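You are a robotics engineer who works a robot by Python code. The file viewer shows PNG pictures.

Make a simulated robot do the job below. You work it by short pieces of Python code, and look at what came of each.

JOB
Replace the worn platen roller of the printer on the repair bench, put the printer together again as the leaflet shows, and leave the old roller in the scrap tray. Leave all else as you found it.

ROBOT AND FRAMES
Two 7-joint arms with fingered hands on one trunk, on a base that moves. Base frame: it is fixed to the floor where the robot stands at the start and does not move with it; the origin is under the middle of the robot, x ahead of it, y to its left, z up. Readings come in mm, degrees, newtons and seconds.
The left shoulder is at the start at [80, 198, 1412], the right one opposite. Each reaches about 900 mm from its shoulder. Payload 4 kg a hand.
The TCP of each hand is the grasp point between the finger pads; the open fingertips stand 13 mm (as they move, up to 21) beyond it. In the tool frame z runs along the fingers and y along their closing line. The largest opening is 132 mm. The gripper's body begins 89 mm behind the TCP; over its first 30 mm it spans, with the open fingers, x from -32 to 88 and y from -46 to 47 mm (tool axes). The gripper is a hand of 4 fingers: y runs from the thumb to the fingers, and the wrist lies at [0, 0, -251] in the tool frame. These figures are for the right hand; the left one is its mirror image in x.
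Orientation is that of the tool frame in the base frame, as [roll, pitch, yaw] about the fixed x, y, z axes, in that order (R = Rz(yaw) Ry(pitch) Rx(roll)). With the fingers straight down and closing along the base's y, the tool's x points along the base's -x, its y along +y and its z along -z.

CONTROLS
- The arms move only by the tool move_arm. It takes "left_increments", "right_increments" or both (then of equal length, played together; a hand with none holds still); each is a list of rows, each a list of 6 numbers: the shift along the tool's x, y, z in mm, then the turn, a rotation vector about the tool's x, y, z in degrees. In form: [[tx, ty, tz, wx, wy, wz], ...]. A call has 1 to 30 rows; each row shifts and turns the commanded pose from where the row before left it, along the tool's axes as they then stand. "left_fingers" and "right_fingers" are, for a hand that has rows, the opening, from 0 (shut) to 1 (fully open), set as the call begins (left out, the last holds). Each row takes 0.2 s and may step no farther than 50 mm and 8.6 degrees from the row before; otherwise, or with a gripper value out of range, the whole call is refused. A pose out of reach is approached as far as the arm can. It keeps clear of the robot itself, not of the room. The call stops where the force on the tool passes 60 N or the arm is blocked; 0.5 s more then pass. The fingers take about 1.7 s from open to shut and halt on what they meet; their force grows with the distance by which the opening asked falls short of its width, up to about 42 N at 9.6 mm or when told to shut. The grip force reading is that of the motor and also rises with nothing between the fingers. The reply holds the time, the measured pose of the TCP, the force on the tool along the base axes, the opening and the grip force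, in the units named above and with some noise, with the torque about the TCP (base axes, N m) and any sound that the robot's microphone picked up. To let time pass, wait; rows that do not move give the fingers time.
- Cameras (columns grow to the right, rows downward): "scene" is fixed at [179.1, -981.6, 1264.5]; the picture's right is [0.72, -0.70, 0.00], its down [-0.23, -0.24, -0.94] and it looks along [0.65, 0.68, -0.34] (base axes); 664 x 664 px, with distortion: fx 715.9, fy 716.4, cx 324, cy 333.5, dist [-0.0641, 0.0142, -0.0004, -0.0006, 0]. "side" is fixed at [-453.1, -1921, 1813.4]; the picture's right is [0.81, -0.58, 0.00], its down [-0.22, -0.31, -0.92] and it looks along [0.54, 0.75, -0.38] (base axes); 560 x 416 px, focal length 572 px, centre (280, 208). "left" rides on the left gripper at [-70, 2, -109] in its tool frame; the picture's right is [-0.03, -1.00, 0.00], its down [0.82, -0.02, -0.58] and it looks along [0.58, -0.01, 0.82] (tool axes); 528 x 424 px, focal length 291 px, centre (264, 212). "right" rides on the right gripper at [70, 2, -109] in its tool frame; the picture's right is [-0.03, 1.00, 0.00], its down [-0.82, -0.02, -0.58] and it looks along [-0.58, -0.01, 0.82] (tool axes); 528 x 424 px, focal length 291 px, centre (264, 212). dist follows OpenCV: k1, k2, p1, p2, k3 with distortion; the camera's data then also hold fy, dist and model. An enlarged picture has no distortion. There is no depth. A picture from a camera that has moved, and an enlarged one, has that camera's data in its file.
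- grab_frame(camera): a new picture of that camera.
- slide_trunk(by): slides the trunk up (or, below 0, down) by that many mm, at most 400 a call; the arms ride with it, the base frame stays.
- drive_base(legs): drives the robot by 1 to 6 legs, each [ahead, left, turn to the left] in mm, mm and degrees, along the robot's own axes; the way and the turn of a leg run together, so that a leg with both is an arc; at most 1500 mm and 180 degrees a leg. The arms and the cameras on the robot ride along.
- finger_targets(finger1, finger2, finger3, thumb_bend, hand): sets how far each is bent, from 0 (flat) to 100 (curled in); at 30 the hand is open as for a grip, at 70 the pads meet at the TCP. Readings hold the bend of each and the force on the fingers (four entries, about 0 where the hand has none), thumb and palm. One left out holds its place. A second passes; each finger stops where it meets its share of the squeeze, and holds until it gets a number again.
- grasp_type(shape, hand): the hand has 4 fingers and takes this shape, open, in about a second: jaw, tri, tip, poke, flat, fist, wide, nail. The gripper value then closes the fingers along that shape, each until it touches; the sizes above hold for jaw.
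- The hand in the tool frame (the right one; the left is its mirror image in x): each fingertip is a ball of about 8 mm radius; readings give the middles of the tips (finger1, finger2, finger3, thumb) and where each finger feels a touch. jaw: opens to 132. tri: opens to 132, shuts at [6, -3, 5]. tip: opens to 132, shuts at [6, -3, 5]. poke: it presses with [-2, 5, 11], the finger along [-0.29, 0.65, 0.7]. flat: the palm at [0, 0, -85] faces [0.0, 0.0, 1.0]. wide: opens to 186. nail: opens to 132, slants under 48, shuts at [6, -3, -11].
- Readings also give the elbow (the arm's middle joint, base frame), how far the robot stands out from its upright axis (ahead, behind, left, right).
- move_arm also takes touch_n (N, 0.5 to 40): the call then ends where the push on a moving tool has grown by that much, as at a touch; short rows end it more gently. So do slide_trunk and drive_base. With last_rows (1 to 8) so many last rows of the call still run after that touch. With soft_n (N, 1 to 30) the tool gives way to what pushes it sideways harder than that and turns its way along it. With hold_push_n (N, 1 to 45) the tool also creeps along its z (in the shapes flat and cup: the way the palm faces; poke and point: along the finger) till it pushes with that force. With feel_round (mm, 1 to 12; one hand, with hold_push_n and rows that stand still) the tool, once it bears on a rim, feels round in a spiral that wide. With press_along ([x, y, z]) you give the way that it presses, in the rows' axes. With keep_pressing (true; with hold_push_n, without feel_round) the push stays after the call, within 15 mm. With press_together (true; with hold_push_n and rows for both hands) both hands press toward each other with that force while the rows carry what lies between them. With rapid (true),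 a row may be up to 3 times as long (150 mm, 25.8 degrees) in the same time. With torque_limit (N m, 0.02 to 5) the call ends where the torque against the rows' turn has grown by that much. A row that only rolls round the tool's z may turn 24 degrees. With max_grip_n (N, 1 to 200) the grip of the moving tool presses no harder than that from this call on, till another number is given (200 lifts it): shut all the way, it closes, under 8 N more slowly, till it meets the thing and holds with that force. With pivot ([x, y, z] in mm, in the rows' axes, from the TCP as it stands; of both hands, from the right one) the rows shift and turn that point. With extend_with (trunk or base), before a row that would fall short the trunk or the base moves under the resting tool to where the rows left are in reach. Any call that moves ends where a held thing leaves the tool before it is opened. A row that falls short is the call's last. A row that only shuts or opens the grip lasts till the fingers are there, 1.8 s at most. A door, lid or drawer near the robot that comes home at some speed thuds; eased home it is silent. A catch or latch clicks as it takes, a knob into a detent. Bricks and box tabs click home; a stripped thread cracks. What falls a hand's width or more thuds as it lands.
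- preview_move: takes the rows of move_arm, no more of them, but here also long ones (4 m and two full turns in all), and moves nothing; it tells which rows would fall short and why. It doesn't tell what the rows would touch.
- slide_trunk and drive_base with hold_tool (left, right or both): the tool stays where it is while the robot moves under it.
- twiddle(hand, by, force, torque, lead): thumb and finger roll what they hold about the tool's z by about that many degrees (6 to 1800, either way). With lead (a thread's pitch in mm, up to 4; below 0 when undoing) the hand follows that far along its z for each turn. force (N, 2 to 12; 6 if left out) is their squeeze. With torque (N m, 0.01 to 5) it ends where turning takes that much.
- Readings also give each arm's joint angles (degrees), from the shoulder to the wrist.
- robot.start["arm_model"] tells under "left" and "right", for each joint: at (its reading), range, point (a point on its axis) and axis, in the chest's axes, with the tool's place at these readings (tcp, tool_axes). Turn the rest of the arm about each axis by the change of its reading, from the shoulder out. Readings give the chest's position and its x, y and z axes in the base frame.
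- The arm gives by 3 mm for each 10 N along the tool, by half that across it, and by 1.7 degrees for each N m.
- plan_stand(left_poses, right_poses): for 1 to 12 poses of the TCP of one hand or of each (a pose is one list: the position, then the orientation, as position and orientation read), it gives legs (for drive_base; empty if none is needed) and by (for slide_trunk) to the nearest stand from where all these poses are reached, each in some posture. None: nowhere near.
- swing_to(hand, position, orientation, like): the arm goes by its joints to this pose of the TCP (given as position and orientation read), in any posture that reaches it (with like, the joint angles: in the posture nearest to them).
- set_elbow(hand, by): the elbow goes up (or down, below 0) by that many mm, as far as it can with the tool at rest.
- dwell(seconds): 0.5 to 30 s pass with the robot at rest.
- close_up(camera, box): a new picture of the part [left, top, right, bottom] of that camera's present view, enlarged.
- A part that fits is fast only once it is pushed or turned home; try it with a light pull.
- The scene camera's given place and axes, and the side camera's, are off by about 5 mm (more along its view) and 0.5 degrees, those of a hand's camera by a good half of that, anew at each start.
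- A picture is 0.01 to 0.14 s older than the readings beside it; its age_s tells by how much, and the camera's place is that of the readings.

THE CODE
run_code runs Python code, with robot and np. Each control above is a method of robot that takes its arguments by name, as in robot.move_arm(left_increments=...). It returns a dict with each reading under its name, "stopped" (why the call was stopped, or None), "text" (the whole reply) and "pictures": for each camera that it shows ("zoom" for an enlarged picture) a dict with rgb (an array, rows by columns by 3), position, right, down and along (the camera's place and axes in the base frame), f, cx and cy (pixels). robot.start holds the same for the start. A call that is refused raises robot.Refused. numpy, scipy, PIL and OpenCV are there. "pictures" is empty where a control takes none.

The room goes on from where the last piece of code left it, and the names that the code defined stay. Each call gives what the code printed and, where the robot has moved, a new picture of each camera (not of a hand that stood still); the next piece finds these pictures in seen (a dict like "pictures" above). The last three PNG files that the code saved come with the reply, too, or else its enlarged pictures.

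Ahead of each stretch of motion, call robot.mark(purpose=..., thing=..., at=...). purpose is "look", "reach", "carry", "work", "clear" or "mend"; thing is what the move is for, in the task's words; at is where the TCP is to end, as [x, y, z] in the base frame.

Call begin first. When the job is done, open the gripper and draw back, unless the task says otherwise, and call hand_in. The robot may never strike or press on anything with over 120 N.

Request:
begin()

```text
The code runs in /workdir/runs/start0.
clock: 0.0
left_position: [559.3, -3.6, 996.6]
left_orientation: [180.0, -0.1, -180.0]
left_wrist_force: [0.2, -0.4, -0.9]
left_moment: [-0.01, 0.0, 0.01]
left_width: 131.9
left_grip_force: 0.0
left_shape: jaw
left_bend: [30.0, 30.0, 30.0, 30.0]
left_finger forces: [0.0, 0.1, 0.0, 0.1, 0.1, 0.0]
left_fingertips: [[-17.9, 74.2, 5.4], [17.9, 74.0, 5.0], [18.3, -73.4, 4.5], [-17.9, -73.9, 5.6]]
left_joint angles: [-22.8, 30.7, 10.1, 72.0, 119.7, 148.1, -127.5]
left_elbow: [285.1, 111.4, 1164.7]
right_position: [299.1, -349.6, 996.3]
right_orientation: [179.9, 0.0, 180.0]
right_wrist_force: [0.5, -0.1, 0.3]
right_moment: [-0.03, 0.03, 0.02]
right_width: 131.9
right_grip_force: 0.0
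right_shape: jaw
right_bend: [30.0, 30.0, 30.0, 30.0]
right_finger forces: [0.0, 0.0, 0.1, 0.1, 0.1, 0.1]
right_fingertips: [[18.5, 73.9, 4.8], [-17.9, 73.8, 5.4], [-17.8, -74.5, 5.5], [18.0, -73.4, 5.4]]
right_joint angles: [34.9, -42.4, 61.6, 98.1, 109.0, 160.5, -15.9]
right_elbow: [62.8, -183.2, 1138.0]
trunk travel left (down, up): [-821.0, 19.0]
robot x, y, heading: [-0.8, 2.8, -0.1]
stands out: [655.0, 275.0, 285.0, 432.0]
chest position: [2.2, -1.5, 1411.4]
chest axes: [[1.0, 0.0, -0.0019], [0.0, 1.0, 0.0008], [0.0019, -0.0008, 1.0]]
at 0 s; pictures: scene, right, left, side
```

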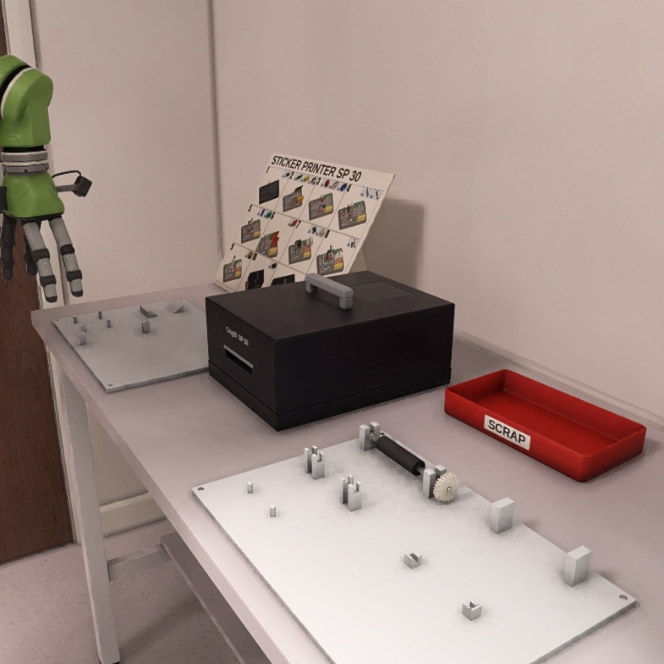

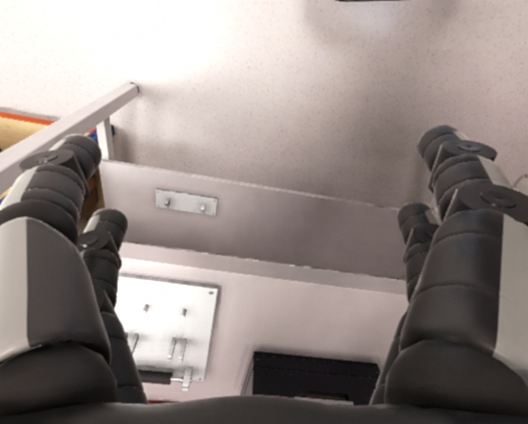

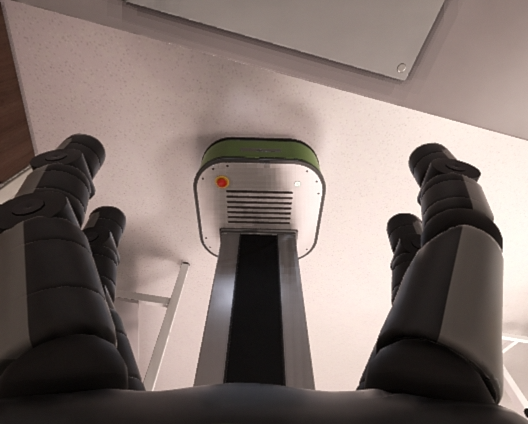

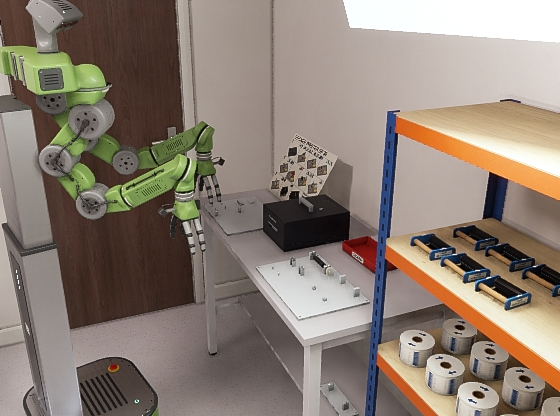

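```python
from PIL import Image
import os, json
def save(p,name):
    Image.fromarray(p['rgb']).save(name)
r=robot.close_up(camera='scene',box=[205,140,405,340])
print(r['text'])
z=r['pictures']['zoom']; print({k:v for k,v in z.items() if k!='rgb'}, z['rgb'].shape)
save(z,'leaf.png')
print({k:(v if k not in('pictures',) else None) for k,v in robot.start.items()})
```

```text
3.30 times; it has an f, cx and cy of its own
{'position': array([ 179.1, -981.6, 1264.5]), 'right': array([ 0.7189, -0.6951,  0.    ]), 'down': array([-0.2329, -0.2409, -0.9422]), 'along': array([ 0.6549,  0.6774, -0.3351]), 'f': 2363.8, 'cx': 394.9, 'cy': 642.2, 'age_s': 0.056} (664, 664, 3)
{'stopped': None, 'text': 'clock: 0.0\nleft_position: [559.3, -3.6, 996.6]\nleft_orientation: [180.0, -0.1, -180.0]\nleft_wrist_force: [0.2, -0.4, -0.9]\nleft_moment: [-0.01, 0.0, 0.01]\nleft_width: 131.9\nleft_grip_force: 0.0\nleft_shape: jaw\nleft_bend: [30.0, 30.0, 30.0, 30.0]\nleft_finger forces: [0.0, 0.1, 0.0, 0.1, 0.1, 0.0]\nleft_fingertips: [[-17.9, 74.2, 5.4], [17.9, 74.0, 5.0], [18.3, -73.4, 4.5], [-17.9, -73.9, 5.6]]\nleft_joint angles: [-22.8, 30.7, 10.1, 72.0, 119.7, 148.1, -127.5]\nleft_elbow: [285.1, 111.4, 1164.7]\nright_position: [299.1, -349.6, 996.3]\nright_orientation: [179.9, 0.0, 180.0]\nright_wrist_force: [0.5, -0.1, 0.3]\nright_moment: [-0.03, 0.03, 0.02]\nright_width: 131.9\nright_grip_force: 0.0\nright_shape: jaw\nright_bend: [30.0, 30.0, 30.0, 30.0]\nright_finger forces: [0.0, 0.0, 0.1, 0.1, 0.1, 0.1]\nright_fingertips: [[18.5, 73.9, 4.8], [-17.9, 73.8, 5.4], [-17.8, -74.5, 5.5], [18.0, -73.4, 5.4]]\nright_joint angles: [34.9, -42.4, 61.6, 98.1, 109.0, 160.5, -15.9]\nright_elbow: [62.8, -183.2, 1138.0]\ntrunk travel left (down, up): [-821.0, 19.0]\nrobot x, y, heading: [-0.8, 2.8, -0.1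]\nstands out: [655.0, 275.0, 285.0, 432.0]\nchest position: [2.2, -1.5, 1411.4]\nchest axes: [[1.0, 0.0, -0.0019], [0.0, 1.0, 0.0008], [0.0019, -0.0008, 1.0]]', 'clock': 0.0, 'left_position': [559.3, -3.6, 996.6], 'left_orientation': [180.0, -0.1, -180.0], 'left_wrist_force': [0.2, -0.4, -0.9], 'left_moment': [-0.01, 0.0, 0.01], 'left_width': 131.9, 'left_grip_force': 0.0, 'left_shape': 'jaw', 'left_bend': [30.0, 30.0, 30.0, 30.0], 'left_finger forces': [0.0, 0.1, 0.0, 0.1, 0.1, 0.0], 'left_fingertips': [[-17.9, 74.2, 5.4], [17.9, 74.0, 5.0], [18.3, -73.4, 4.5], [-17.9, -73.9, 5.6]], 'left_joint angles': [-22.8, 30.7, 10.1, 72.0, 119.7, 148.1, -127.5], 'left_elbow': [285.1, 111.4, 1164.7], 'right_position': [299.1, -349.6, 996.3], 'right_orientation': [179.9, 0.0, 180.0], 'right_wrist_force': [0.5, -0.1, 0.3], 'right_moment': [-0.03, 0.03, 0.02], 'right_width': 131.9, 'right_grip_force': 0.0, 'right_shape': 'jaw', 'right_bend': [30.0, 30.0, 30.0, 30.0], 'right_finger forces': [0.0, 0.0, 0.1, 0.1, 0.1, 0.1], 'right_fingertips': [[18.5, 73.9, 4.8], [-17.9, 73.8, 5.4], [-17.8, -74.5, 5.5], [18.0, -73.4, 5.4]], 'right_joint angles': [34.9, -42.4, 61.6, 98.1, 109.0, 160.5, -15.9], 'right_elbow': [62.8, -183.2, 1138.0], 'trunk travel left (down, up)': [-821.0, 19.0], 'robot x, y, heading': [-0.8, 2.8, -0.1], 'stands out': [655.0, 275.0, 285.0, 432.0], 'chest position': [2.2, -1.5, 1411.4], 'chest axes': [[1.0, 0.0, -0.0019], [0.0, 1.0, 0.0008], [0.0019, -0.0008, 1.0]], 'pictures': None, 'arm_model': {'left': {'at': [-22.77, 30.7, 10.15, 71.96, 119.74, 148.11, -127.47], 'range': [[-107.0, 107.0], [-66.0, 124.0], [-26.0, 95.0], [2.0, 147.0], [-164.0, 164.0], [-164.0, 164.0], [-172.0, 172.0]], 'point': [[77.2, 198.8, 100.2], [77.4, 198.7, 0.1], [156.7, 165.4, -144.1], [283.3, 112.2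, -247.3], [379.2, 72.0, -242.5], [555.4, -2.0, -161.7], [555.6, -2.1, -231.7]], 'axis': [[-0.0019, 0.0008, 1.0], [-0.3871, -0.922, 0.0], [-0.3871, -0.922, 0.0], [-0.3871, -0.922, 0.0], [-0.8492, 0.3565, -0.3895], [-0.5285, 0.6878, 0.4976], [-0.003, 0.0014, 1.0]], 'slides': [False, False, False, False, False, False, False], 'tcp': [556.1, -2.3, -413.0], 'tool_axes': [[-1.0, -0.0003, -0.003], [-0.0003, 1.0, -0.0014], [0.003, -0.0014, -1.0]]}, 'right': {'at': [34.94, -42.39, 61.61, 98.07, 109.03, 160.5, -15.91], 'range': [[-107.0, 107.0], [-66.0, 124.0], [-26.0, 95.0], [2.0, 147.0], [-164.0, 164.0], [-164.0, 164.0], [-172.0, 172.0]], 'point': [[77.2, -196.3, 100.5], [77.4, -196.4, 0.4], [-15.2, -131.6, -123.8], [58.3, -182.9, -270.4], [142.9, -242.0, -257.4], [293.9, -347.6, -161.9], [294.2, -347.6, -231.9]], 'axis': [[0.0019, -0.0008, -1.0], [-0.5727, -0.8198, -0.0004], [-0.5727, -0.8198, -0.0004], [-0.5727, -0.8198, -0.0004], [0.7277, -0.5085, 0.4603], [0.8347, -0.2384, -0.4964], [0.0042, -0.0011, -1.0]], 'slides': [False, False, False, False, False, False, False], 'tcp': [295.0, -347.8, -413.2], 'tool_axes': [[-1.0, 0.0005, -0.0042], [0.0005, 1.0, -0.0011], [0.0042, -0.0011, -1.0]]}}}
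at 0 s; pictures: leaf.png
```

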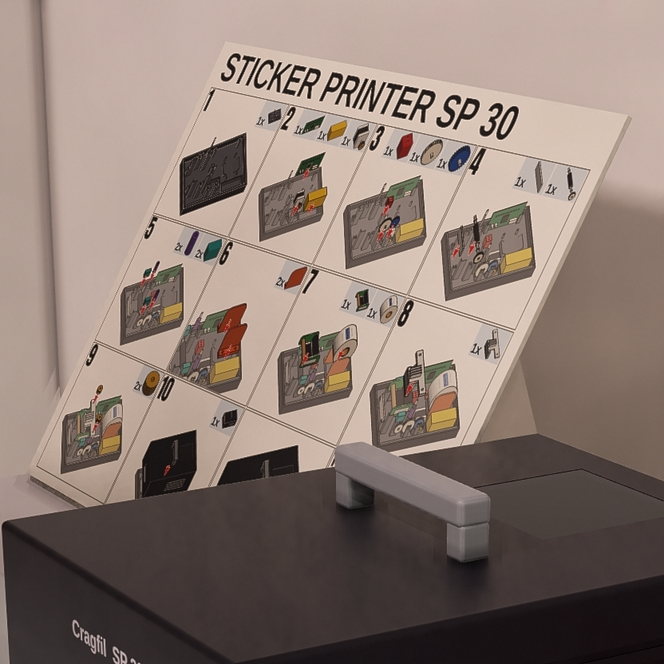

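```python
def cu(cam,box,name=None):
    r=robot.close_up(camera=cam,box=[int(b) for b in box])
    z=r['pictures']['zoom']
    if name: save(z,name)
    return z
a=cu('scene',[250,155,330,235],'a.png')
b=cu('scene',[305,170,385,250],'b.png')
c=cu('scene',[215,205,295,285],'c.png')
```

```text
at 0 s; pictures: a.png, b.png, c.png
```

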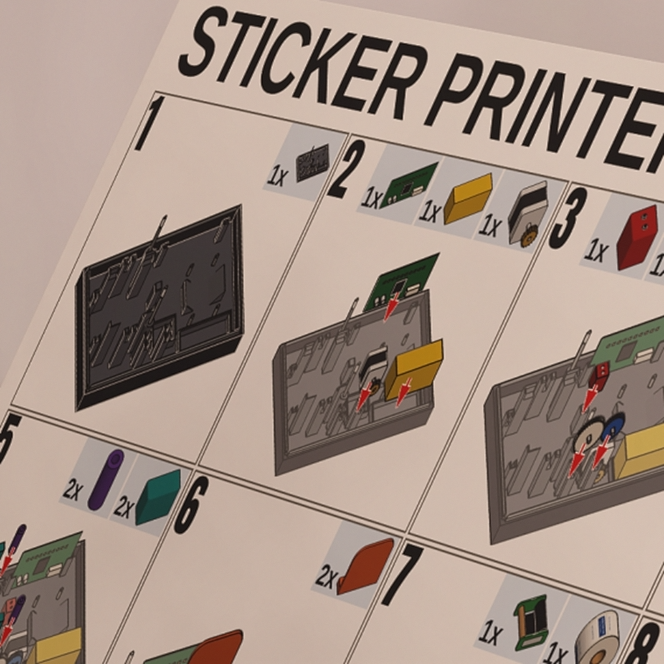

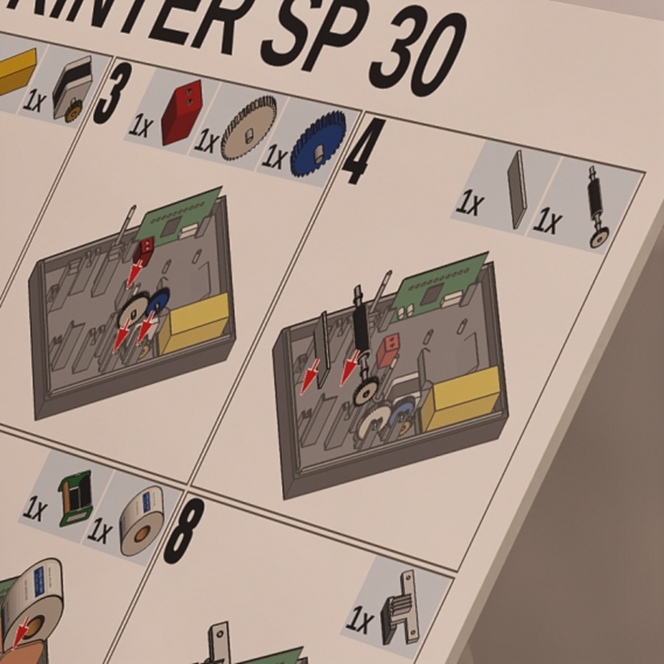

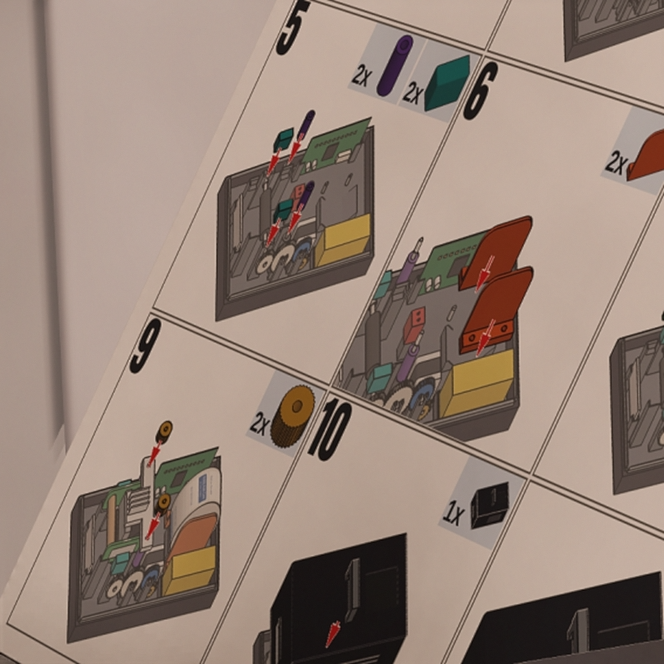

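```python
d=cu('scene',[280,210,360,290],'a.png')
e=cu('scene',[290,400,490,600],'b.png')
f=cu('scene',[40,270,220,400],'c.png')
```

```text
at 0 s; pictures: a.png, b.png, c.png
```

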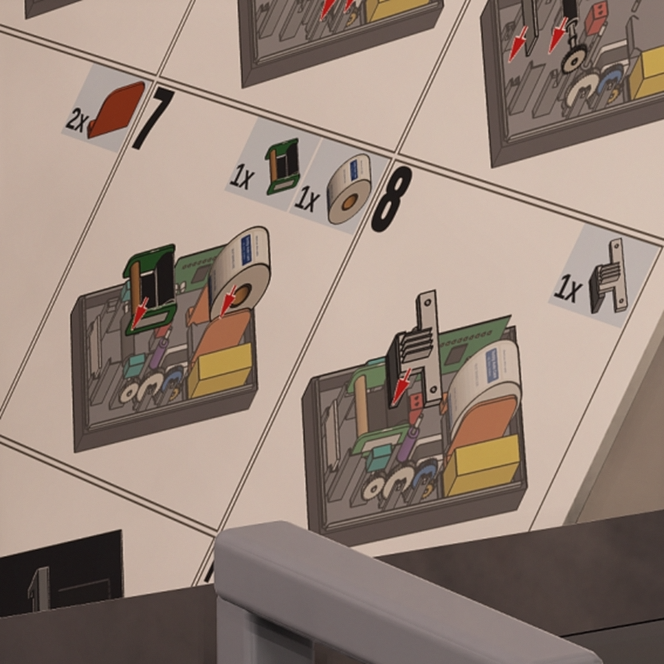

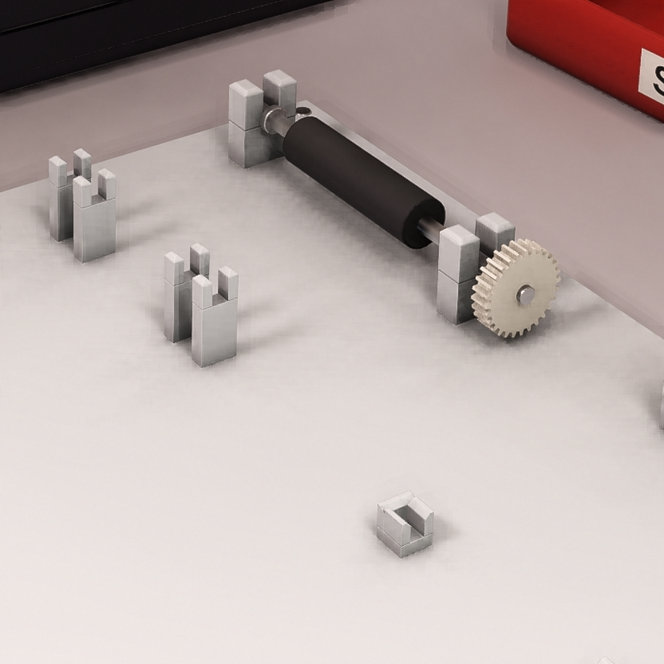

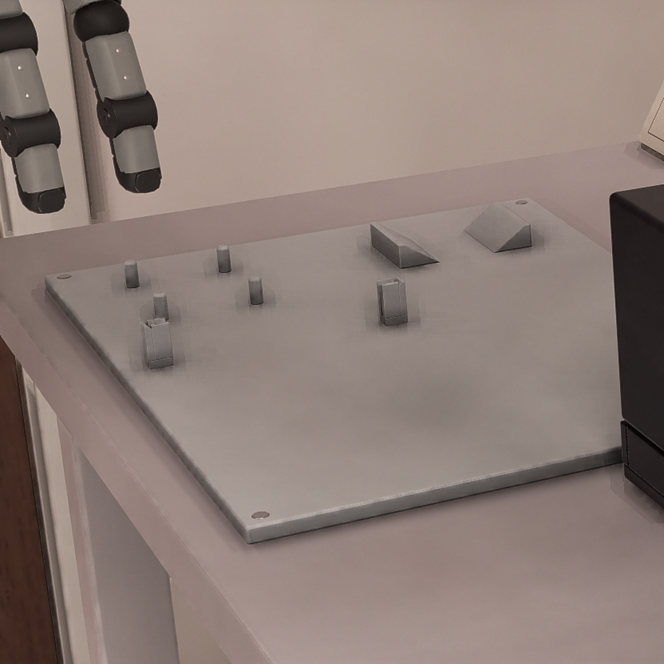

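```python
d=cu('side',[255,125,355,215],'a.png')
e=cu('side',[200,170,400,330],'b.png')
f=cu('side',[380,200,560,416],'c.png')
```

```text
at 0 s; pictures: a.png, b.png, c.png
```

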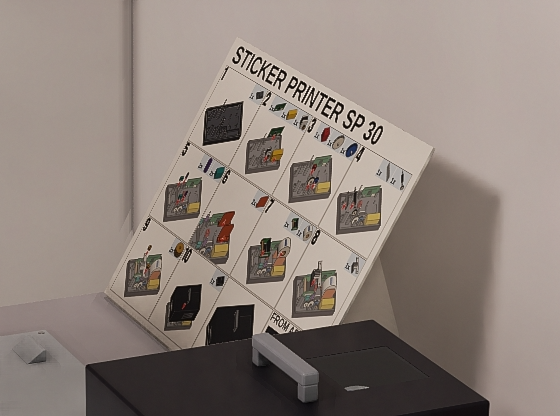

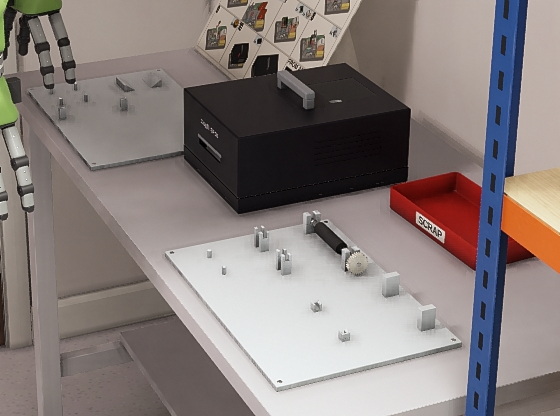

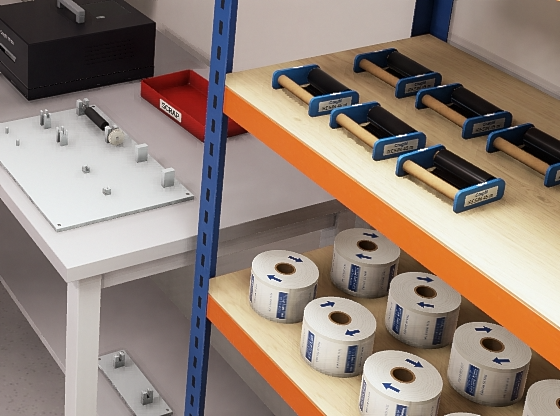

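```python
import cv2
from scipy.spatial.transform import Rotation as Rot
from scipy.optimize import least_squares
np.set_printoptions(precision=1,suppress=True,linewidth=160)
def ray(p,u,v):
    if 'dist' in p and p.get('dist') is not None:
        K=np.array([[p['f'],0,p['cx']],[0,p.get('fy',p['f']),p['cy']],[0,0,1]])
        x,y=cv2.undistortPoints(np.array([[[u,v]]],float),K,np.array(p['dist'],float))[0,0]
    else:
        x,y=(u-p['cx'])/p['f'],(v-p['cy'])/p['f']
    d=np.array(p['right'])*x+np.array(p['down'])*y+np.array(p['along'])
    return np.array(p['position'],float),d/np.linalg.norm(d)
def onz(p,u,v,z):
    o,d=ray(p,u,v); return o+d*(z-o[2])/d[2]
def proj(p,X):
    X=np.atleast_2d(np.array(X,float))-p['position']
    c=np.stack([X@p['right'],X@p['down'],X@p['along']],1)
    x,y=c[:,0]/c[:,2],c[:,1]/c[:,2]
    if p.get('dist') is not None:
        k1,k2,p1,p2,k3=p['dist']; r2=x*x+y*y; s=1+k1*r2+k2*r2*r2+k3*r2**3
        x,y=x*s+2*p1*x*y+p2*(r2+2*x*x), y*s+p1*(r2+2*y*y)+2*p2*x*y
    return np.stack([x*p['f']+p['cx'],y*p.get('fy',p['f'])+p['cy']],1).squeeze()
def tri(*obs):
    A=np.zeros((3,3));b=np.zeros(3);L=[]
    for p,u,v in obs:
        o,d=ray(p,u,v);M=np.eye(3)-np.outer(d,d);A+=M;b+=M@o;L.append((M,o))
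    X=np.linalg.solve(A,b)
    return X,[round(float(np.linalg.norm(M@(X-o))),1) for M,o in L]
S0=robot.start['pictures']['scene']; D0=robot.start['pictures']['side']; R0=robot.start['pictures']['right'];L0=robot.start['pictures']['left']
for p in (S0,D0,R0,L0): print({k:v for k,v in p.items() if k!='rgb'})
zs1=cu('scene',[190,250,470,440],'a.png')
zd1=cu('side',[250,180,360,260],'b.png')
zs2=cu('scene',[180,400,660,664],'c.png')
```

```text
{'position': array([ 179.1, -981.6, 1264.5]), 'right': array([ 0.7, -0.7,  0. ]), 'down': array([-0.2, -0.2, -0.9]), 'along': array([ 0.7,  0.7, -0.3]), 'f': 715.9, 'cx': 324.0, 'cy': 333.5, 'fy': 716.4, 'dist': array([-0.1,  0. , -0. , -0. ,  0. ]), 'model': 'radial', 'age_s': 0.056}
{'position': array([ -453.1, -1921. ,  1813.4]), 'right': array([ 0.8, -0.6,  0. ]), 'down': array([-0.2, -0.3, -0.9]), 'along': array([ 0.5,  0.8, -0.4]), 'f': 571.5, 'cx': 280.0, 'cy': 208.0, 'age_s': 0.043}
{'position': array([ 227.9, -347.5, 1104.7]), 'right': array([ 0.,  1., -0.]), 'down': array([ 0.8, -0. ,  0.6]), 'along': array([ 0.6, -0. , -0.8]), 'f': 291.3, 'cx': 264.0, 'cy': 212.0, 'age_s': 0.032}
{'position': array([ 631. ,   -1.2, 1104.5]), 'right': array([ 0., -1., -0.]), 'down': array([-0.8, -0. ,  0.6]), 'along': array([-0.6, -0. , -0.8]), 'f': 291.3, 'cx': 264.0, 'cy': 212.0, 'age_s': 0.028}
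at 0 s; pictures: a.png, b.png, c.png
```

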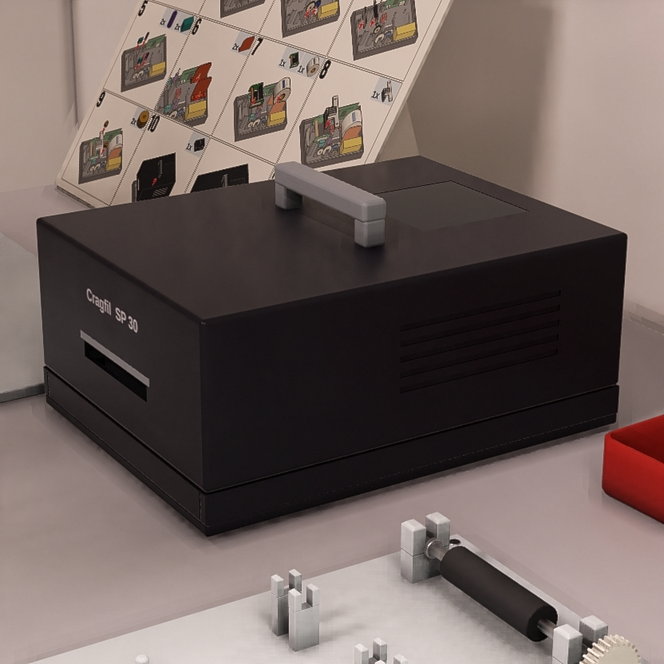

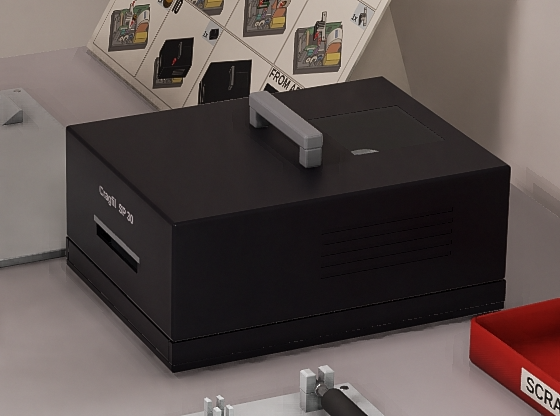

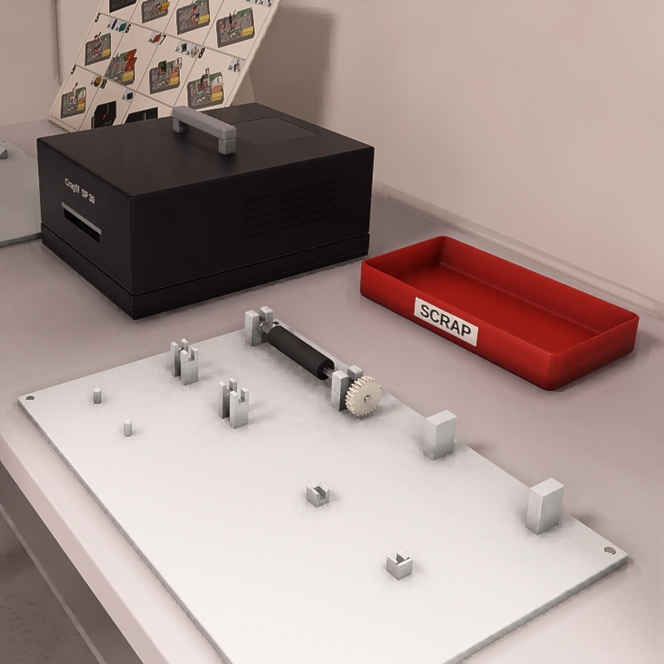

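```python
zr1=cu('right',[100,250,400,424],'a.png')
zl1=cu('left',[300,0,480,130],'b.png')
zd2=cu('side',[245,235,385,330],'c.png')
for nm,a,b in [('top near',(zs1,203,321),(zd1,175,224)),('top left',(zs1,38,220),(zd1,66,127)),('top right',(zs1,627,235),(zd1,510,166)),('top far',(zs1,418,156),(zd1,381,77)),('bot near',(zs1,208,536),(zd1,174,372))]:
    print(nm,tri(a,b))
```

```text
top near (array([ 584.2, -500.1, 1032.7]), [2.4, 2.4])
top left (array([ 637.2, -302.6, 1022.3]), [3.5, 3.5])
top right (array([ 910.5, -470.5,  987.7]), [5.6, 5.6])
top far (array([ 927. , -301.3,  999.2]), [4.4, 4.4])
bot near (array([ 635.2, -434.8,  888.1]), [7.8, 7.8])
at 0 s; pictures: a.png, b.png, c.png
```

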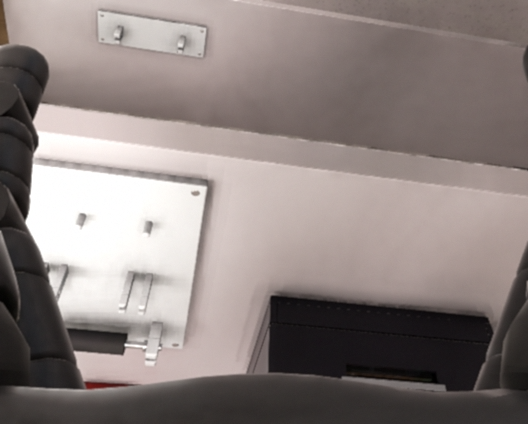

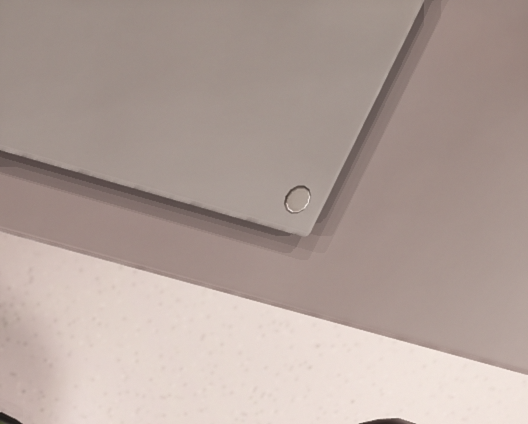

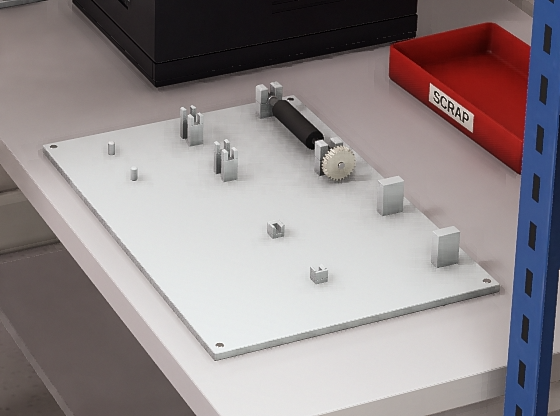

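```python
zsL=cu('scene',[40,270,220,400])
print('Rplate screw near-left',tri((zr1,195,193),(zs2,30,398)),tri((zr1,195,193),(zd2,54,146)))
print('Rplate screw far-left',tri((zr1,175,344),(zs2,275,323)),tri((zr1,175,344),(zd2,291,98)))
print('pin1 top',tri((zr1,148,224),(zs2,97,389)))
print('printer bot near',tri((zr1,272,296),(zs1,208,536)),tri((zr1,272,296),(zd1,174,372)))
print('printer bot left',tri((zr1,489,317),(zs1,46,402)))
print('Lplate screw',tri((zl1,297.5,199),(zsL,260,515)))
```

```text
Rplate screw near-left (array([ 535.2, -424.8,  857.4]), [4.0, 4.0]) (array([ 530.4, -425.5,  851.7]), [3.5, 3.5])
Rplate screw far-left (array([ 764.1, -475.2,  857.9]), [3.9, 3.9]) (array([ 758. , -475.9,  852.6]), [3.7, 3.7])
pin1 top (array([ 568.3, -464.3,  864.4]), [7.9, 7.9])
printer bot near (array([ 685.7, -374.4,  852.6]), [3.2, 3.2]) (array([ 678.8, -375.6,  847.4]), [4.9, 4.9])
printer bot left (array([ 731.7, -165.9,  851.2]), [3.4, 3.4])
Lplate screw (array([ 598.7, -108.3,  859.6]), [3.9, 3.9])
at 0 s; pictures: 018_zoom.png
```

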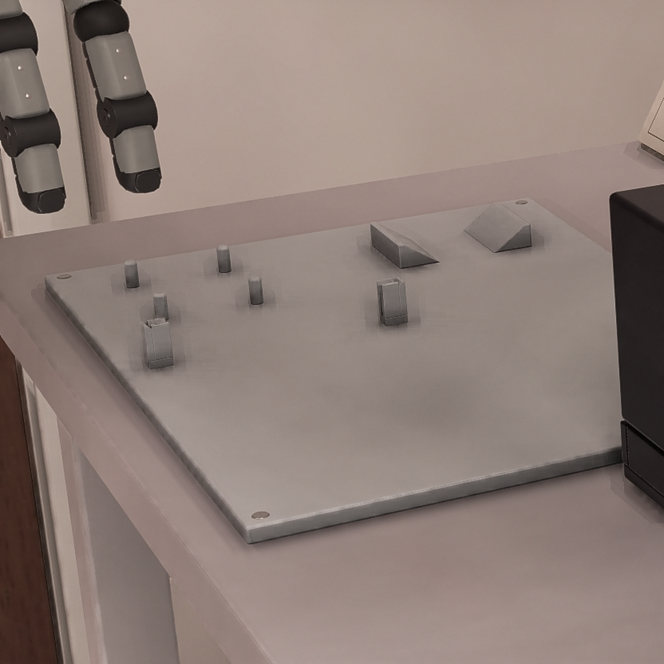

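```python
TH=np.radians(-12.4)
U=np.array([np.cos(TH),np.sin(TH),0]);V=np.array([-np.sin(TH),np.cos(TH),0]);Z=np.array([0,0,1.])
def B(u,v,z): return U*u+V*v+Z*z
def toB(X): X=np.array(X,float); return np.array([X@U,X@V,X[2]])
def topview(p,z,u0,u1,v0,v1,s,grid=50):
    # picture: up = +u, left = +v
    us=np.arange(u1,u0,-1/s);vs=np.arange(v1,v0,-1/s)
    uu,vv=np.meshgrid(us,vs,indexing='ij')
    X=uu[...,None]*U+vv[...,None]*V+z*Z
    px=proj(p,X.reshape(-1,3)).reshape(uu.shape+(2,)).astype(np.float32)
    im=cv2.remap(p['rgb'],px[...,0],px[...,1],cv2.INTER_CUBIC)
    if grid:
        for u in np.arange(np.ceil(u0/grid)*grid,u1,grid):
            y=int(round((u1-u)*s)); cv2.line(im,(0,y),(12,y),(0,255,255),1); cv2.putText(im,'%d'%u,(14,y+4),0,0.4,(0,255,255),1)
            for v in np.arange(np.ceil(v0/grid)*grid,v1,grid):
                cv2.drawMarker(im,(int(round((v1-v)*s)),y),(0,255,255),cv2.MARKER_CROSS,5)
        for v in np.arange(np.ceil(v0/grid)*grid,v1,grid):
            x=int(round((v1-v)*s)); cv2.line(im,(x,0),(x,12),(0,255,255),1); cv2.putText(im,'%d'%v,(x-12,24),0,0.4,(0,255,255),1)
    return im
def sv(im,n): Image.fromarray(im).save(n)
sv(topview(S0,856,500,1250,-800,500,0.9,100),'a.png')
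sv(topview(D0,856,500,1250,-900,500,0.8,100),'b.png')
for n,X in [('R nl',(535.2,-424.8,857)),('R fl',(764,-475,857)),('P near',(685.7,-374.4,852)),('P left',(731.7,-165.9,851)),('L scr',(598.7,-108.3,859))]: print(n,toB(X))
```

```text
R nl [ 613.9 -300.   857. ]
R fl [ 848.2 -299.9  857. ]
P near [ 750.1 -218.4  852. ]
P left [750.3  -4.9 851. ]
L scr [608.   22.8 859. ]
at 0 s; pictures: a.png, b.png
```

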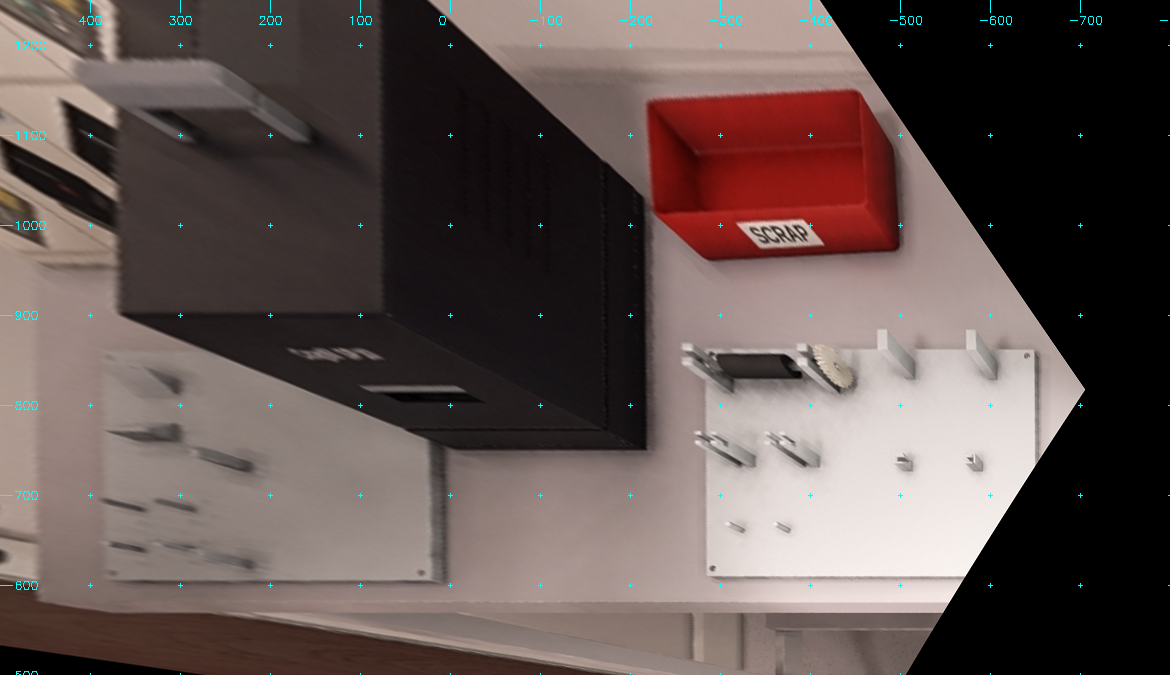

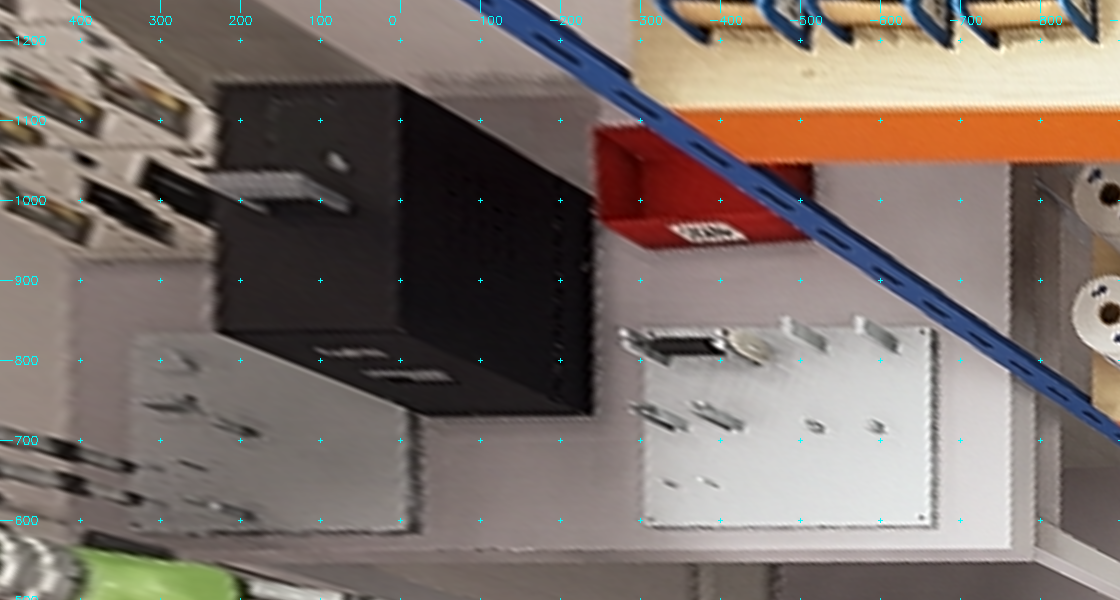

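```python
def onplane(p,u,v,n,c):
    o,d=ray(p,u,v); return o+d*(c-o@n)/(d@n)
for nm,px in [('bot near',(208,536)),('bot left',(46,402)),('bot right',(617,427))]: print(nm,toB(onz(zs1,*px,850)))
c0=toB(onz(zs1,208,536,850))
for nm,px in [('top near',(203,321)),('seam near',(205,493)),('top left',(38,220))]: print(nm,toB(onplane(zs1,*px,U,c0[0])))
for nm,px in [('top near',(203,321)),('top right',(627,235))]: print(nm,toB(onplane(zs1,*px,V,c0[1])))
zh=cu('scene',[295,262,365,322],'a.png')
# rectified leaflet
zlf=cu('scene',[205,140,405,340])
src=np.float32([[226,42],[630,116],[30,478]])
print('leaf bottom-left',toB(onz(zlf,30,478,853)))
zb=cu('side',[0,300,400,416],'b.png')
```

```text
bot near [ 756.3 -208.3  850. ]
bot left [755.3   5.7 850. ]
bot right [1035.4 -212.6  850. ]
top near [ 756.3 -208.6  971. ]
seam near [ 756.3 -206.1  874.2]
top left [756.3   3.9 969.8]
top near [ 756.4 -208.3  971. ]
top right [1037.4 -208.3  970.6]
leaf bottom-left [957.9 457.8 853. ]
at 0 s; pictures: a.png, b.png
```

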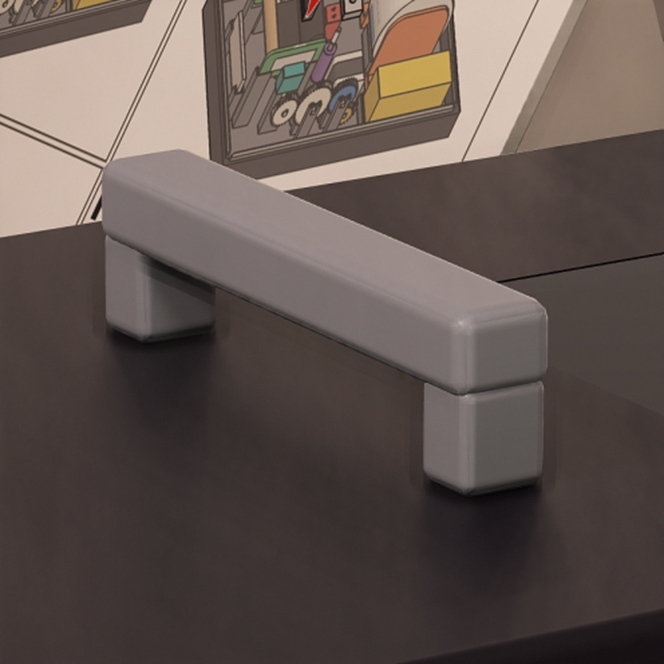

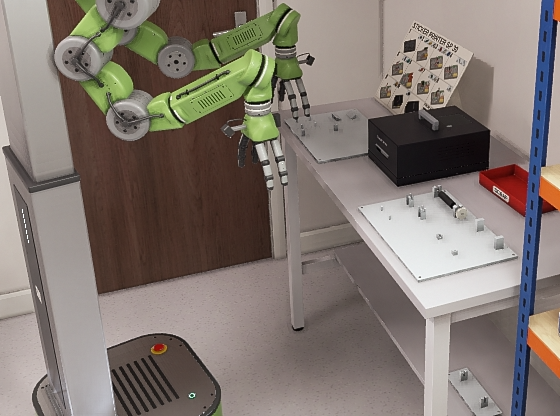

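```python
for nm,px in [('foot near corner',(467,494)),('foot near-left',(424,472)),('foot near-right',(542,482)),('far foot corner',(143,341)),('far foot l',(107,323)),('far foot r',(215,328))]: print(nm,toB(onz(zh,*px,971)))
h0=toB(onz(zh,467,494,971))
for nm,px in [('top',(460,318)),('seam',(462,393))]: print(nm,toB(onplane(zh,*px,U,h0[0])))
print('leg foot',toB(onz(zb,297,331,0)))
print('base front corners (z=300?)',[onz(L0,*px,z) for px in [(205,165),(315,167)] for z in (250,300)], [onz(L0,260,138,z) for z in (50,100)])
print('shelf edge',tri((zr1,200,124),(zb,400,375)))
for z in (150,200,250,300): print(z,toB(onz(zr1,300,137,z)),toB(onz(zb,400,372,z)),toB(onz(zr1,300,137,z)), toB(onz(R0,250,178,z)))
AM=robot.start['arm_model']
def fk(side,q):
    m=AM[side];Rm=np.eye(3);t=np.zeros(3);pts=[]
    for i in range(7):
        a=np.array(m['axis'][i]);a=a/np.linalg.norm(a);p=np.array(m['point'][i])
        pts.append(Rm@p+t)
        Ri=Rot.from_rotvec(a*np.radians(q[i]-m['at'][i])).as_matrix()
        t=Rm@(p-Ri@p)+t;Rm=Rm@Ri
    return Rm@np.array(m['tcp'])+t, Rm@np.array(m['tool_axes']).T, np.array(pts)
def ik(side,P,Rt,q0,w=0.02):
    lo,hi=np.array(AM[side]['range']).T
    def f(q):
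        p,Rr,_=fk(side,q)
        return np.r_[p-P,np.degrees(Rot.from_matrix(Rr@Rt.T).as_rotvec())*3,w*(q-q0)]
    s=least_squares(f,np.clip(q0,lo+2.1,hi-2.1),bounds=(lo+2,hi-2))
    return s.x,np.linalg.norm(s.fun[:6])
print(fk('right',AM['right']['at'])[:2])
```

```text
foot near corner [ 893.5 -148.2  971. ]
foot near-left [ 894.  -136.2  971. ]
foot near-right [ 905.8 -149.1  971. ]
far foot corner [893.6 -57.1 971. ]
far foot l [893.9 -45.7 971. ]
far foot r [906.7 -56.8 971. ]
top [ 893.5 -145.9  996.6]
seam [ 893.5 -146.6  985.6]
leg foot [606.4 380.9   0. ]
base front corners (z=300?) [array([207.2, 179.5, 250. ]), array([232. , 168.9, 300. ]), array([ 209.5, -176.1,  250. ]), array([ 234.2, -165.9,  300. ])] [array([225.4,   4.9,  50. ]), array([244.6,   4.6, 100. ])]
shelf edge (array([ 666.7, -512.5,  454.9]), [126.2, 126.2])
150 [1223.4  -82.4  150. ] [ 787.6 -138.8  150. ] [1223.4  -82.4  150. ] [ 818.8 -243.2  150. ]
200 [1174.8  -93.3  200. ] [ 763.  -193.9  200. ] [1174.8  -93.3  200. ] [ 791.5 -245.7  200. ]
250 [1126.3 -104.2  250. ] [ 738.4 -249.1  250. ] [1126.3 -104.2  250. ] [ 764.2 -248.1  250. ]
300 [1077.8 -115.1  300. ] [ 713.9 -304.2  300. ] [1077.8 -115.1  300. ] [ 736.9 -250.6  300. ]
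(array([ 295. , -347.8, -413.2]), array([[-1.,  0.,  0.],
       [ 0.,  1., -0.],
       [-0., -0., -1.]]))
at 0 s; pictures: none, as the robot has not moved
```

```python
def RT(o): return Rot.from_euler('xyz',o,degrees=True).as_matrix()
st=robot.start
tips=np.array(st['left_position'])+np.array(st['left_fingertips'])@RT(st['left_orientation']).T
zf=cu('scene',[0,220,110,330])
im=zf['rgb'].copy()
for t in tips:
    px=proj(zf,t); r=8*zf['f']/np.linalg.norm(t-zf['position'])
    cv2.circle(im,tuple(int(round(a)) for a in px),int(r),(0,255,255),1)
sv(im,'a.png')
def Rb(yaw=0,tilt=0,tdir=0):
    # bench-frame tool rotation: fingers down; yaw=0: tool y=+v, tool x=-u; yaw CCW from above. tilt: fingers lean toward direction tdir
    R0_=np.array([[-1,0,0],[0,1,0],[0,0,-1.]])
    R_=Rot.from_euler('z',yaw,degrees=True).as_matrix()@R0_
    ax=np.array([np.sin(np.radians(tdir)),-np.cos(np.radians(tdir)),0])
    return Rot.from_rotvec(ax*np.radians(tilt)).as_matrix()@R_
RB=np.stack([U,V,Z],1)
for ur,vr,zc in [(330,-110,1411),(330,-110,1330),(370,-110,1330),(370,-110,1280),(370,-150,1330),(400,-110,1330)]:
    print(ur,vr,zc)
    for side,P,yaw in [('left',(900,-105,990),90),('left',(900,-105,1110),90),('left',(730,150,1110),90),('left',(730,150,972),90),('right',(830,-105,890),90),('right',(830,-105,890),-90),('right',(880,-50,930),0),('right',(835,-370,880),90),('right',(1000,-370,880),90),('right',(662,-375,880),0),('right',(835,-550,900),0)]:
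        q,e=ik(side,np.array(P)-[ur,vr,zc],Rb(yaw),np.array(AM[side]['at']))
        print('  ',side,P,yaw,q,round(e,1),'elbow z',round(fk(side,q)[2][3][2]+zc))
```

```text
330 -110 1411
   left (900, -105, 990) 90 [-21.5  36.4   1.3  73.1 122.8 144.2 -35.7] 0.0 elbow z 1166
   left (900, -105, 1110) 90 [-21.5  24.7  50.8  41.9 107.6 162.  -51. ] 0.0 elbow z 1252
   left (730, 150, 1110) 90 [ 10.8 -45.6  93.   76.6 107.5 162.  -83.3] 23.0 elbow z 1207
   left (730, 150, 972) 90 [ 10.8 -20.5  43.9  94.1 107.5 162.  -83.3] 0.0 elbow z 1114
   right (830, -105, 890) 90 [-25.5   9.3  29.5  58.5 139.  120.4 -15.6] 0.0 elbow z 1138
   right (830, -105, 890) -90 [-25.5  13.5  19.6  66.2 137.2 123.4 162.6] 0.0 elbow z 1127
   right (880, -50, 930) 0 [-28.5  29.6  17.3  50.6 138.9 120.5  77.3] 0.0 elbow z 1177
   right (835, -370, 880) 90 [  8.5  -0.4  35.5  62.4 138.8 120.6 -49.7] 0.0 elbow z 1127
   right (1000, -370, 880) 90 [  6.1  64.1 -11.8  19.  156.4  82.4 -29.8] 7.0 elbow z 1264
   right (662, -375, 880) 0 [ 15.1 -32.7  36.7  97.5 134.9 127.1  29.8] 0.0 elbow z 1105
   right (835, -550, 900) 0 [ 29.7  16.2  24.9  56.2 138.9 120.4  19.2] 0.0 elbow z 1148
330 -110 1330
   left (900, -105, 990) 90 [-21.5  27.4  33.7  56.3 107.6 162.  -51. ] 0.0 elbow z 1132
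   left (900, -105, 1110) 90 [-21.5  29.9  70.9  16.6 107.6 162.  -51. ] 0.0 elbow z 1252
   left (730, 150, 1110) 90 [ 10.8 -49.9  93.   92.8 107.5 162.  -83.3] 62.9 elbow z 1124
   left (730, 150, 972) 90 [ 10.8 -39.7  87.2  70.  107.5 162.  -83.3] 0.0 elbow z 1114
   right (830, -105, 890) 90 [-25.5   7.   39.8  62.2 125.8 140.4 -28.7] 0.0 elbow z 1075
   right (830, -105, 890) -90 [-25.5  16.3  18.9  78.1 118.5 149.8 143.9] 0.0 elbow z 1053
   right (880, -50, 930) 0 [-28.5  29.9  22.3  57.8 124.4 142.3  62.9] 0.0 elbow z 1110
   right (835, -370, 880) 90 [  8.5  -4.2  48.6  64.  126.6 139.3 -61.9] 0.0 elbow z 1068
   right (1000, -370, 880) 90 [  6.1  49.9   8.1  32.3 144.4 110.2 -41.7] 0.1 elbow z 1165
   right (662, -375, 880) 0 [ 15.1 -34.3  44.9 104.6 114.1 154.8   9. ] 0.0 elbow z 1033
   right (835, -550, 900) 0 [ 29.7  15.   32.9  61.6 125.  141.4   5.3] 0.0 elbow z 1083
370 -110 1330
   left (900, -105, 990) 90 [-23.2  12.6  53.7  51.2 107.6 162.  -49.3] 0.0 elbow z 1132
   left (900, -105, 1110) 90 [-23.2  18.5  87.4  11.6 107.6 162.  -49.3] 0.0 elbow z 1252
   left (730, 150, 1110) 90 [ 12.2 -62.6  93.  105.3 107.5 162.  -84.7] 62.1 elbow z 1126
   left (730, 150, 972) 90 [ 12.3 -50.8  88.9  79.5 107.5 162.  -84.7] 0.0 elbow z 1114
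   right (830, -105, 890) 90 [-27.8  -2.3  45.4  68.  122.7 144.6 -29.6] 0.0 elbow z 1065
   right (830, -105, 890) -90 [-27.8  11.8  15.8  89.4 109.1 160.5 136.8] 0.1 elbow z 1034
   right (880, -50, 930) 0 [-30.7  21.5  26.   66.8 116.3 152.4  56.9] 0.0 elbow z 1088
   right (835, -370, 880) 90 [  9.3 -14.6  54.5  69.7 124.9 141.5 -64.4] 0.0 elbow z 1062
   right (1000, -370, 880) 90 [  6.6  32.6  22.3  43.3 138.  121.9 -48.5] 0.0 elbow z 1122
   right (662, -375, 880) 0 [ 17.7 -41.3  43.6 112.  116.2 152.4   8.5] 0.0 elbow z 1038
   right (835, -550, 900) 0 [ 32.2   6.   38.6  67.4 120.7 146.8  -1.4] 0.0 elbow z 1069
370 -110 1280
   left (900, -105, 990) 90 [-23.2  11.6  71.6  34.2 107.6 162.  -49.3] 0.0 elbow z 1132
   left (900, -105, 1110) 90 [-23.2  23.4  93.    4.  107.6 162.  -49.3] 10.0 elbow z 1233
   left (730, 150, 1110) 90 [ 12.2 -64.   93.  113.5 107.5 162.  -84.7] 85.4 elbow z 1077
   left (730, 150, 972) 90 [ 12.3 -56.7  93.   87.1 107.5 162.  -84.7] 20.3 elbow z 1074
   right (830, -105, 890) 90 [-27.8  -4.9  58.   62.6 113.2 155.9 -39. ] 0.0 elbow z 1041
   right (830, -105, 890) -90 [-27.8  -2.2  52.1  67.7 107.7 162.  135.4] 0.0 elbow z 1032
   right (880, -50, 930) 0 [-30.7  17.6  43.9  56.1 107.7 162.   48.3] 0.0 elbow z 1072
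   right (835, -370, 880) 90 [  9.3 -18.5  68.6  63.6 117.7 150.6 -71.6] 0.0 elbow z 1041
   right (1000, -370, 880) 90 [  6.6  31.7  28.6  44.8 131.  133.1 -55.6] 0.0 elbow z 1086
   right (662, -375, 880) 0 [ 17.7 -52.6  64.9 105.1 107.6 162.   -0.2] 0.0 elbow z 1022
   right (835, -550, 900) 0 [ 32.2   4.3  49.6  63.2 108.7 160.8 -13.5] 0.0 elbow z 1044
370 -150 1330
   left (900, -105, 990) 90 [-18.7   7.4  59.7  50.3 107.6 162.  -53.7] 0.0 elbow z 1132
   left (900, -105, 1110) 90 [-18.7  14.2  93.   10.2 107.6 162.  -53.7] 0.4 elbow z 1252
   left (730, 150, 1110) 90 [ 19.7 -59.   93.  101.9 107.5 162.  -92.2] 62.7 elbow z 1125
   left (730, 150, 972) 90 [ 19.8 -47.8  88.7  76.6 107.5 162.  -92.2] 0.0 elbow z 1114
   right (830, -105, 890) 90 [-32.3   3.2  41.6  65.4 124.  142.8 -23.7] 0.0 elbow z 1069
   right (830, -105, 890) -90 [-32.3  14.3  17.6  83.2 114.7 154.3 146.9] 0.1 elbow z 1044
   right (880, -50, 930) 0 [-34.4  26.7  23.4  61.7 121.3 146.3  65.7] 0.0 elbow z 1101
   right (835, -370, 880) 90 [  3.5 -15.4  54.2  71.1 124.4 142.3 -59.1] 0.0 elbow z 1060
   right (1000, -370, 880) 90 [  2.4  31.6  23.   44.2 137.6 122.7 -44.9] 0.0 elbow z 1120
   right (662, -375, 880) 0 [  7.6 -41.1  40.6 115.3 115.2 153.5  17.6] 0.0 elbow z 1035
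   right (835, -550, 900) 0 [ 27.7   1.3  40.8  71.3 118.1 150.    0.4] 0.0 elbow z 1062
400 -110 1330
   left (900, -105, 990) 90 [-24.6   2.8  64.7  49.9 107.6 162.  -47.8] 0.0 elbow z 1132
   left (900, -105, 1110) 90 [-24.6  13.6  93.   10.3 107.6 162.  -47.8] 12.4 elbow z 1250
   left (730, 150, 1110) 90 [ 13.6 -64.   93.  106.1 107.5 162.  -86.1] 64.4 elbow z 1127
   left (730, 150, 972) 90 [ 13.7 -58.2  88.1  87.5 107.5 162.  -86.1] 0.0 elbow z 1114
   right (830, -105, 890) 90 [-29.8  -8.9  48.9  72.2 120.8 147.  -29.5] 0.0 elbow z 1059
   right (830, -105, 890) -90 [-29.8   2.5  25.9  89.2 107.7 162.  137.4] 0.0 elbow z 1032
   right (880, -50, 930) 0 [-32.5  16.4  27.3  73.6 108.4 161.3  50.8] 0.0 elbow z 1073
   right (835, -370, 880) 90 [ 10.1 -22.3  58.1  74.2 124.2 142.5 -65.9] 0.0 elbow z 1060
   right (1000, -370, 880) 90 [  6.9  22.7  29.9  49.4 134.4 127.8 -52.5] 0.0 elbow z 1103
   right (662, -375, 880) 0 [ 20.4 -46.3  41.9 117.5 118.7 149.3   8.3] 0.0 elbow z 1044
   right (835, -550, 900) 0 [ 34.3  -0.5  42.7  71.2 118.2 150.   -6.1] 0.0 elbow z 1063
at 0 s; pictures: a.png
```

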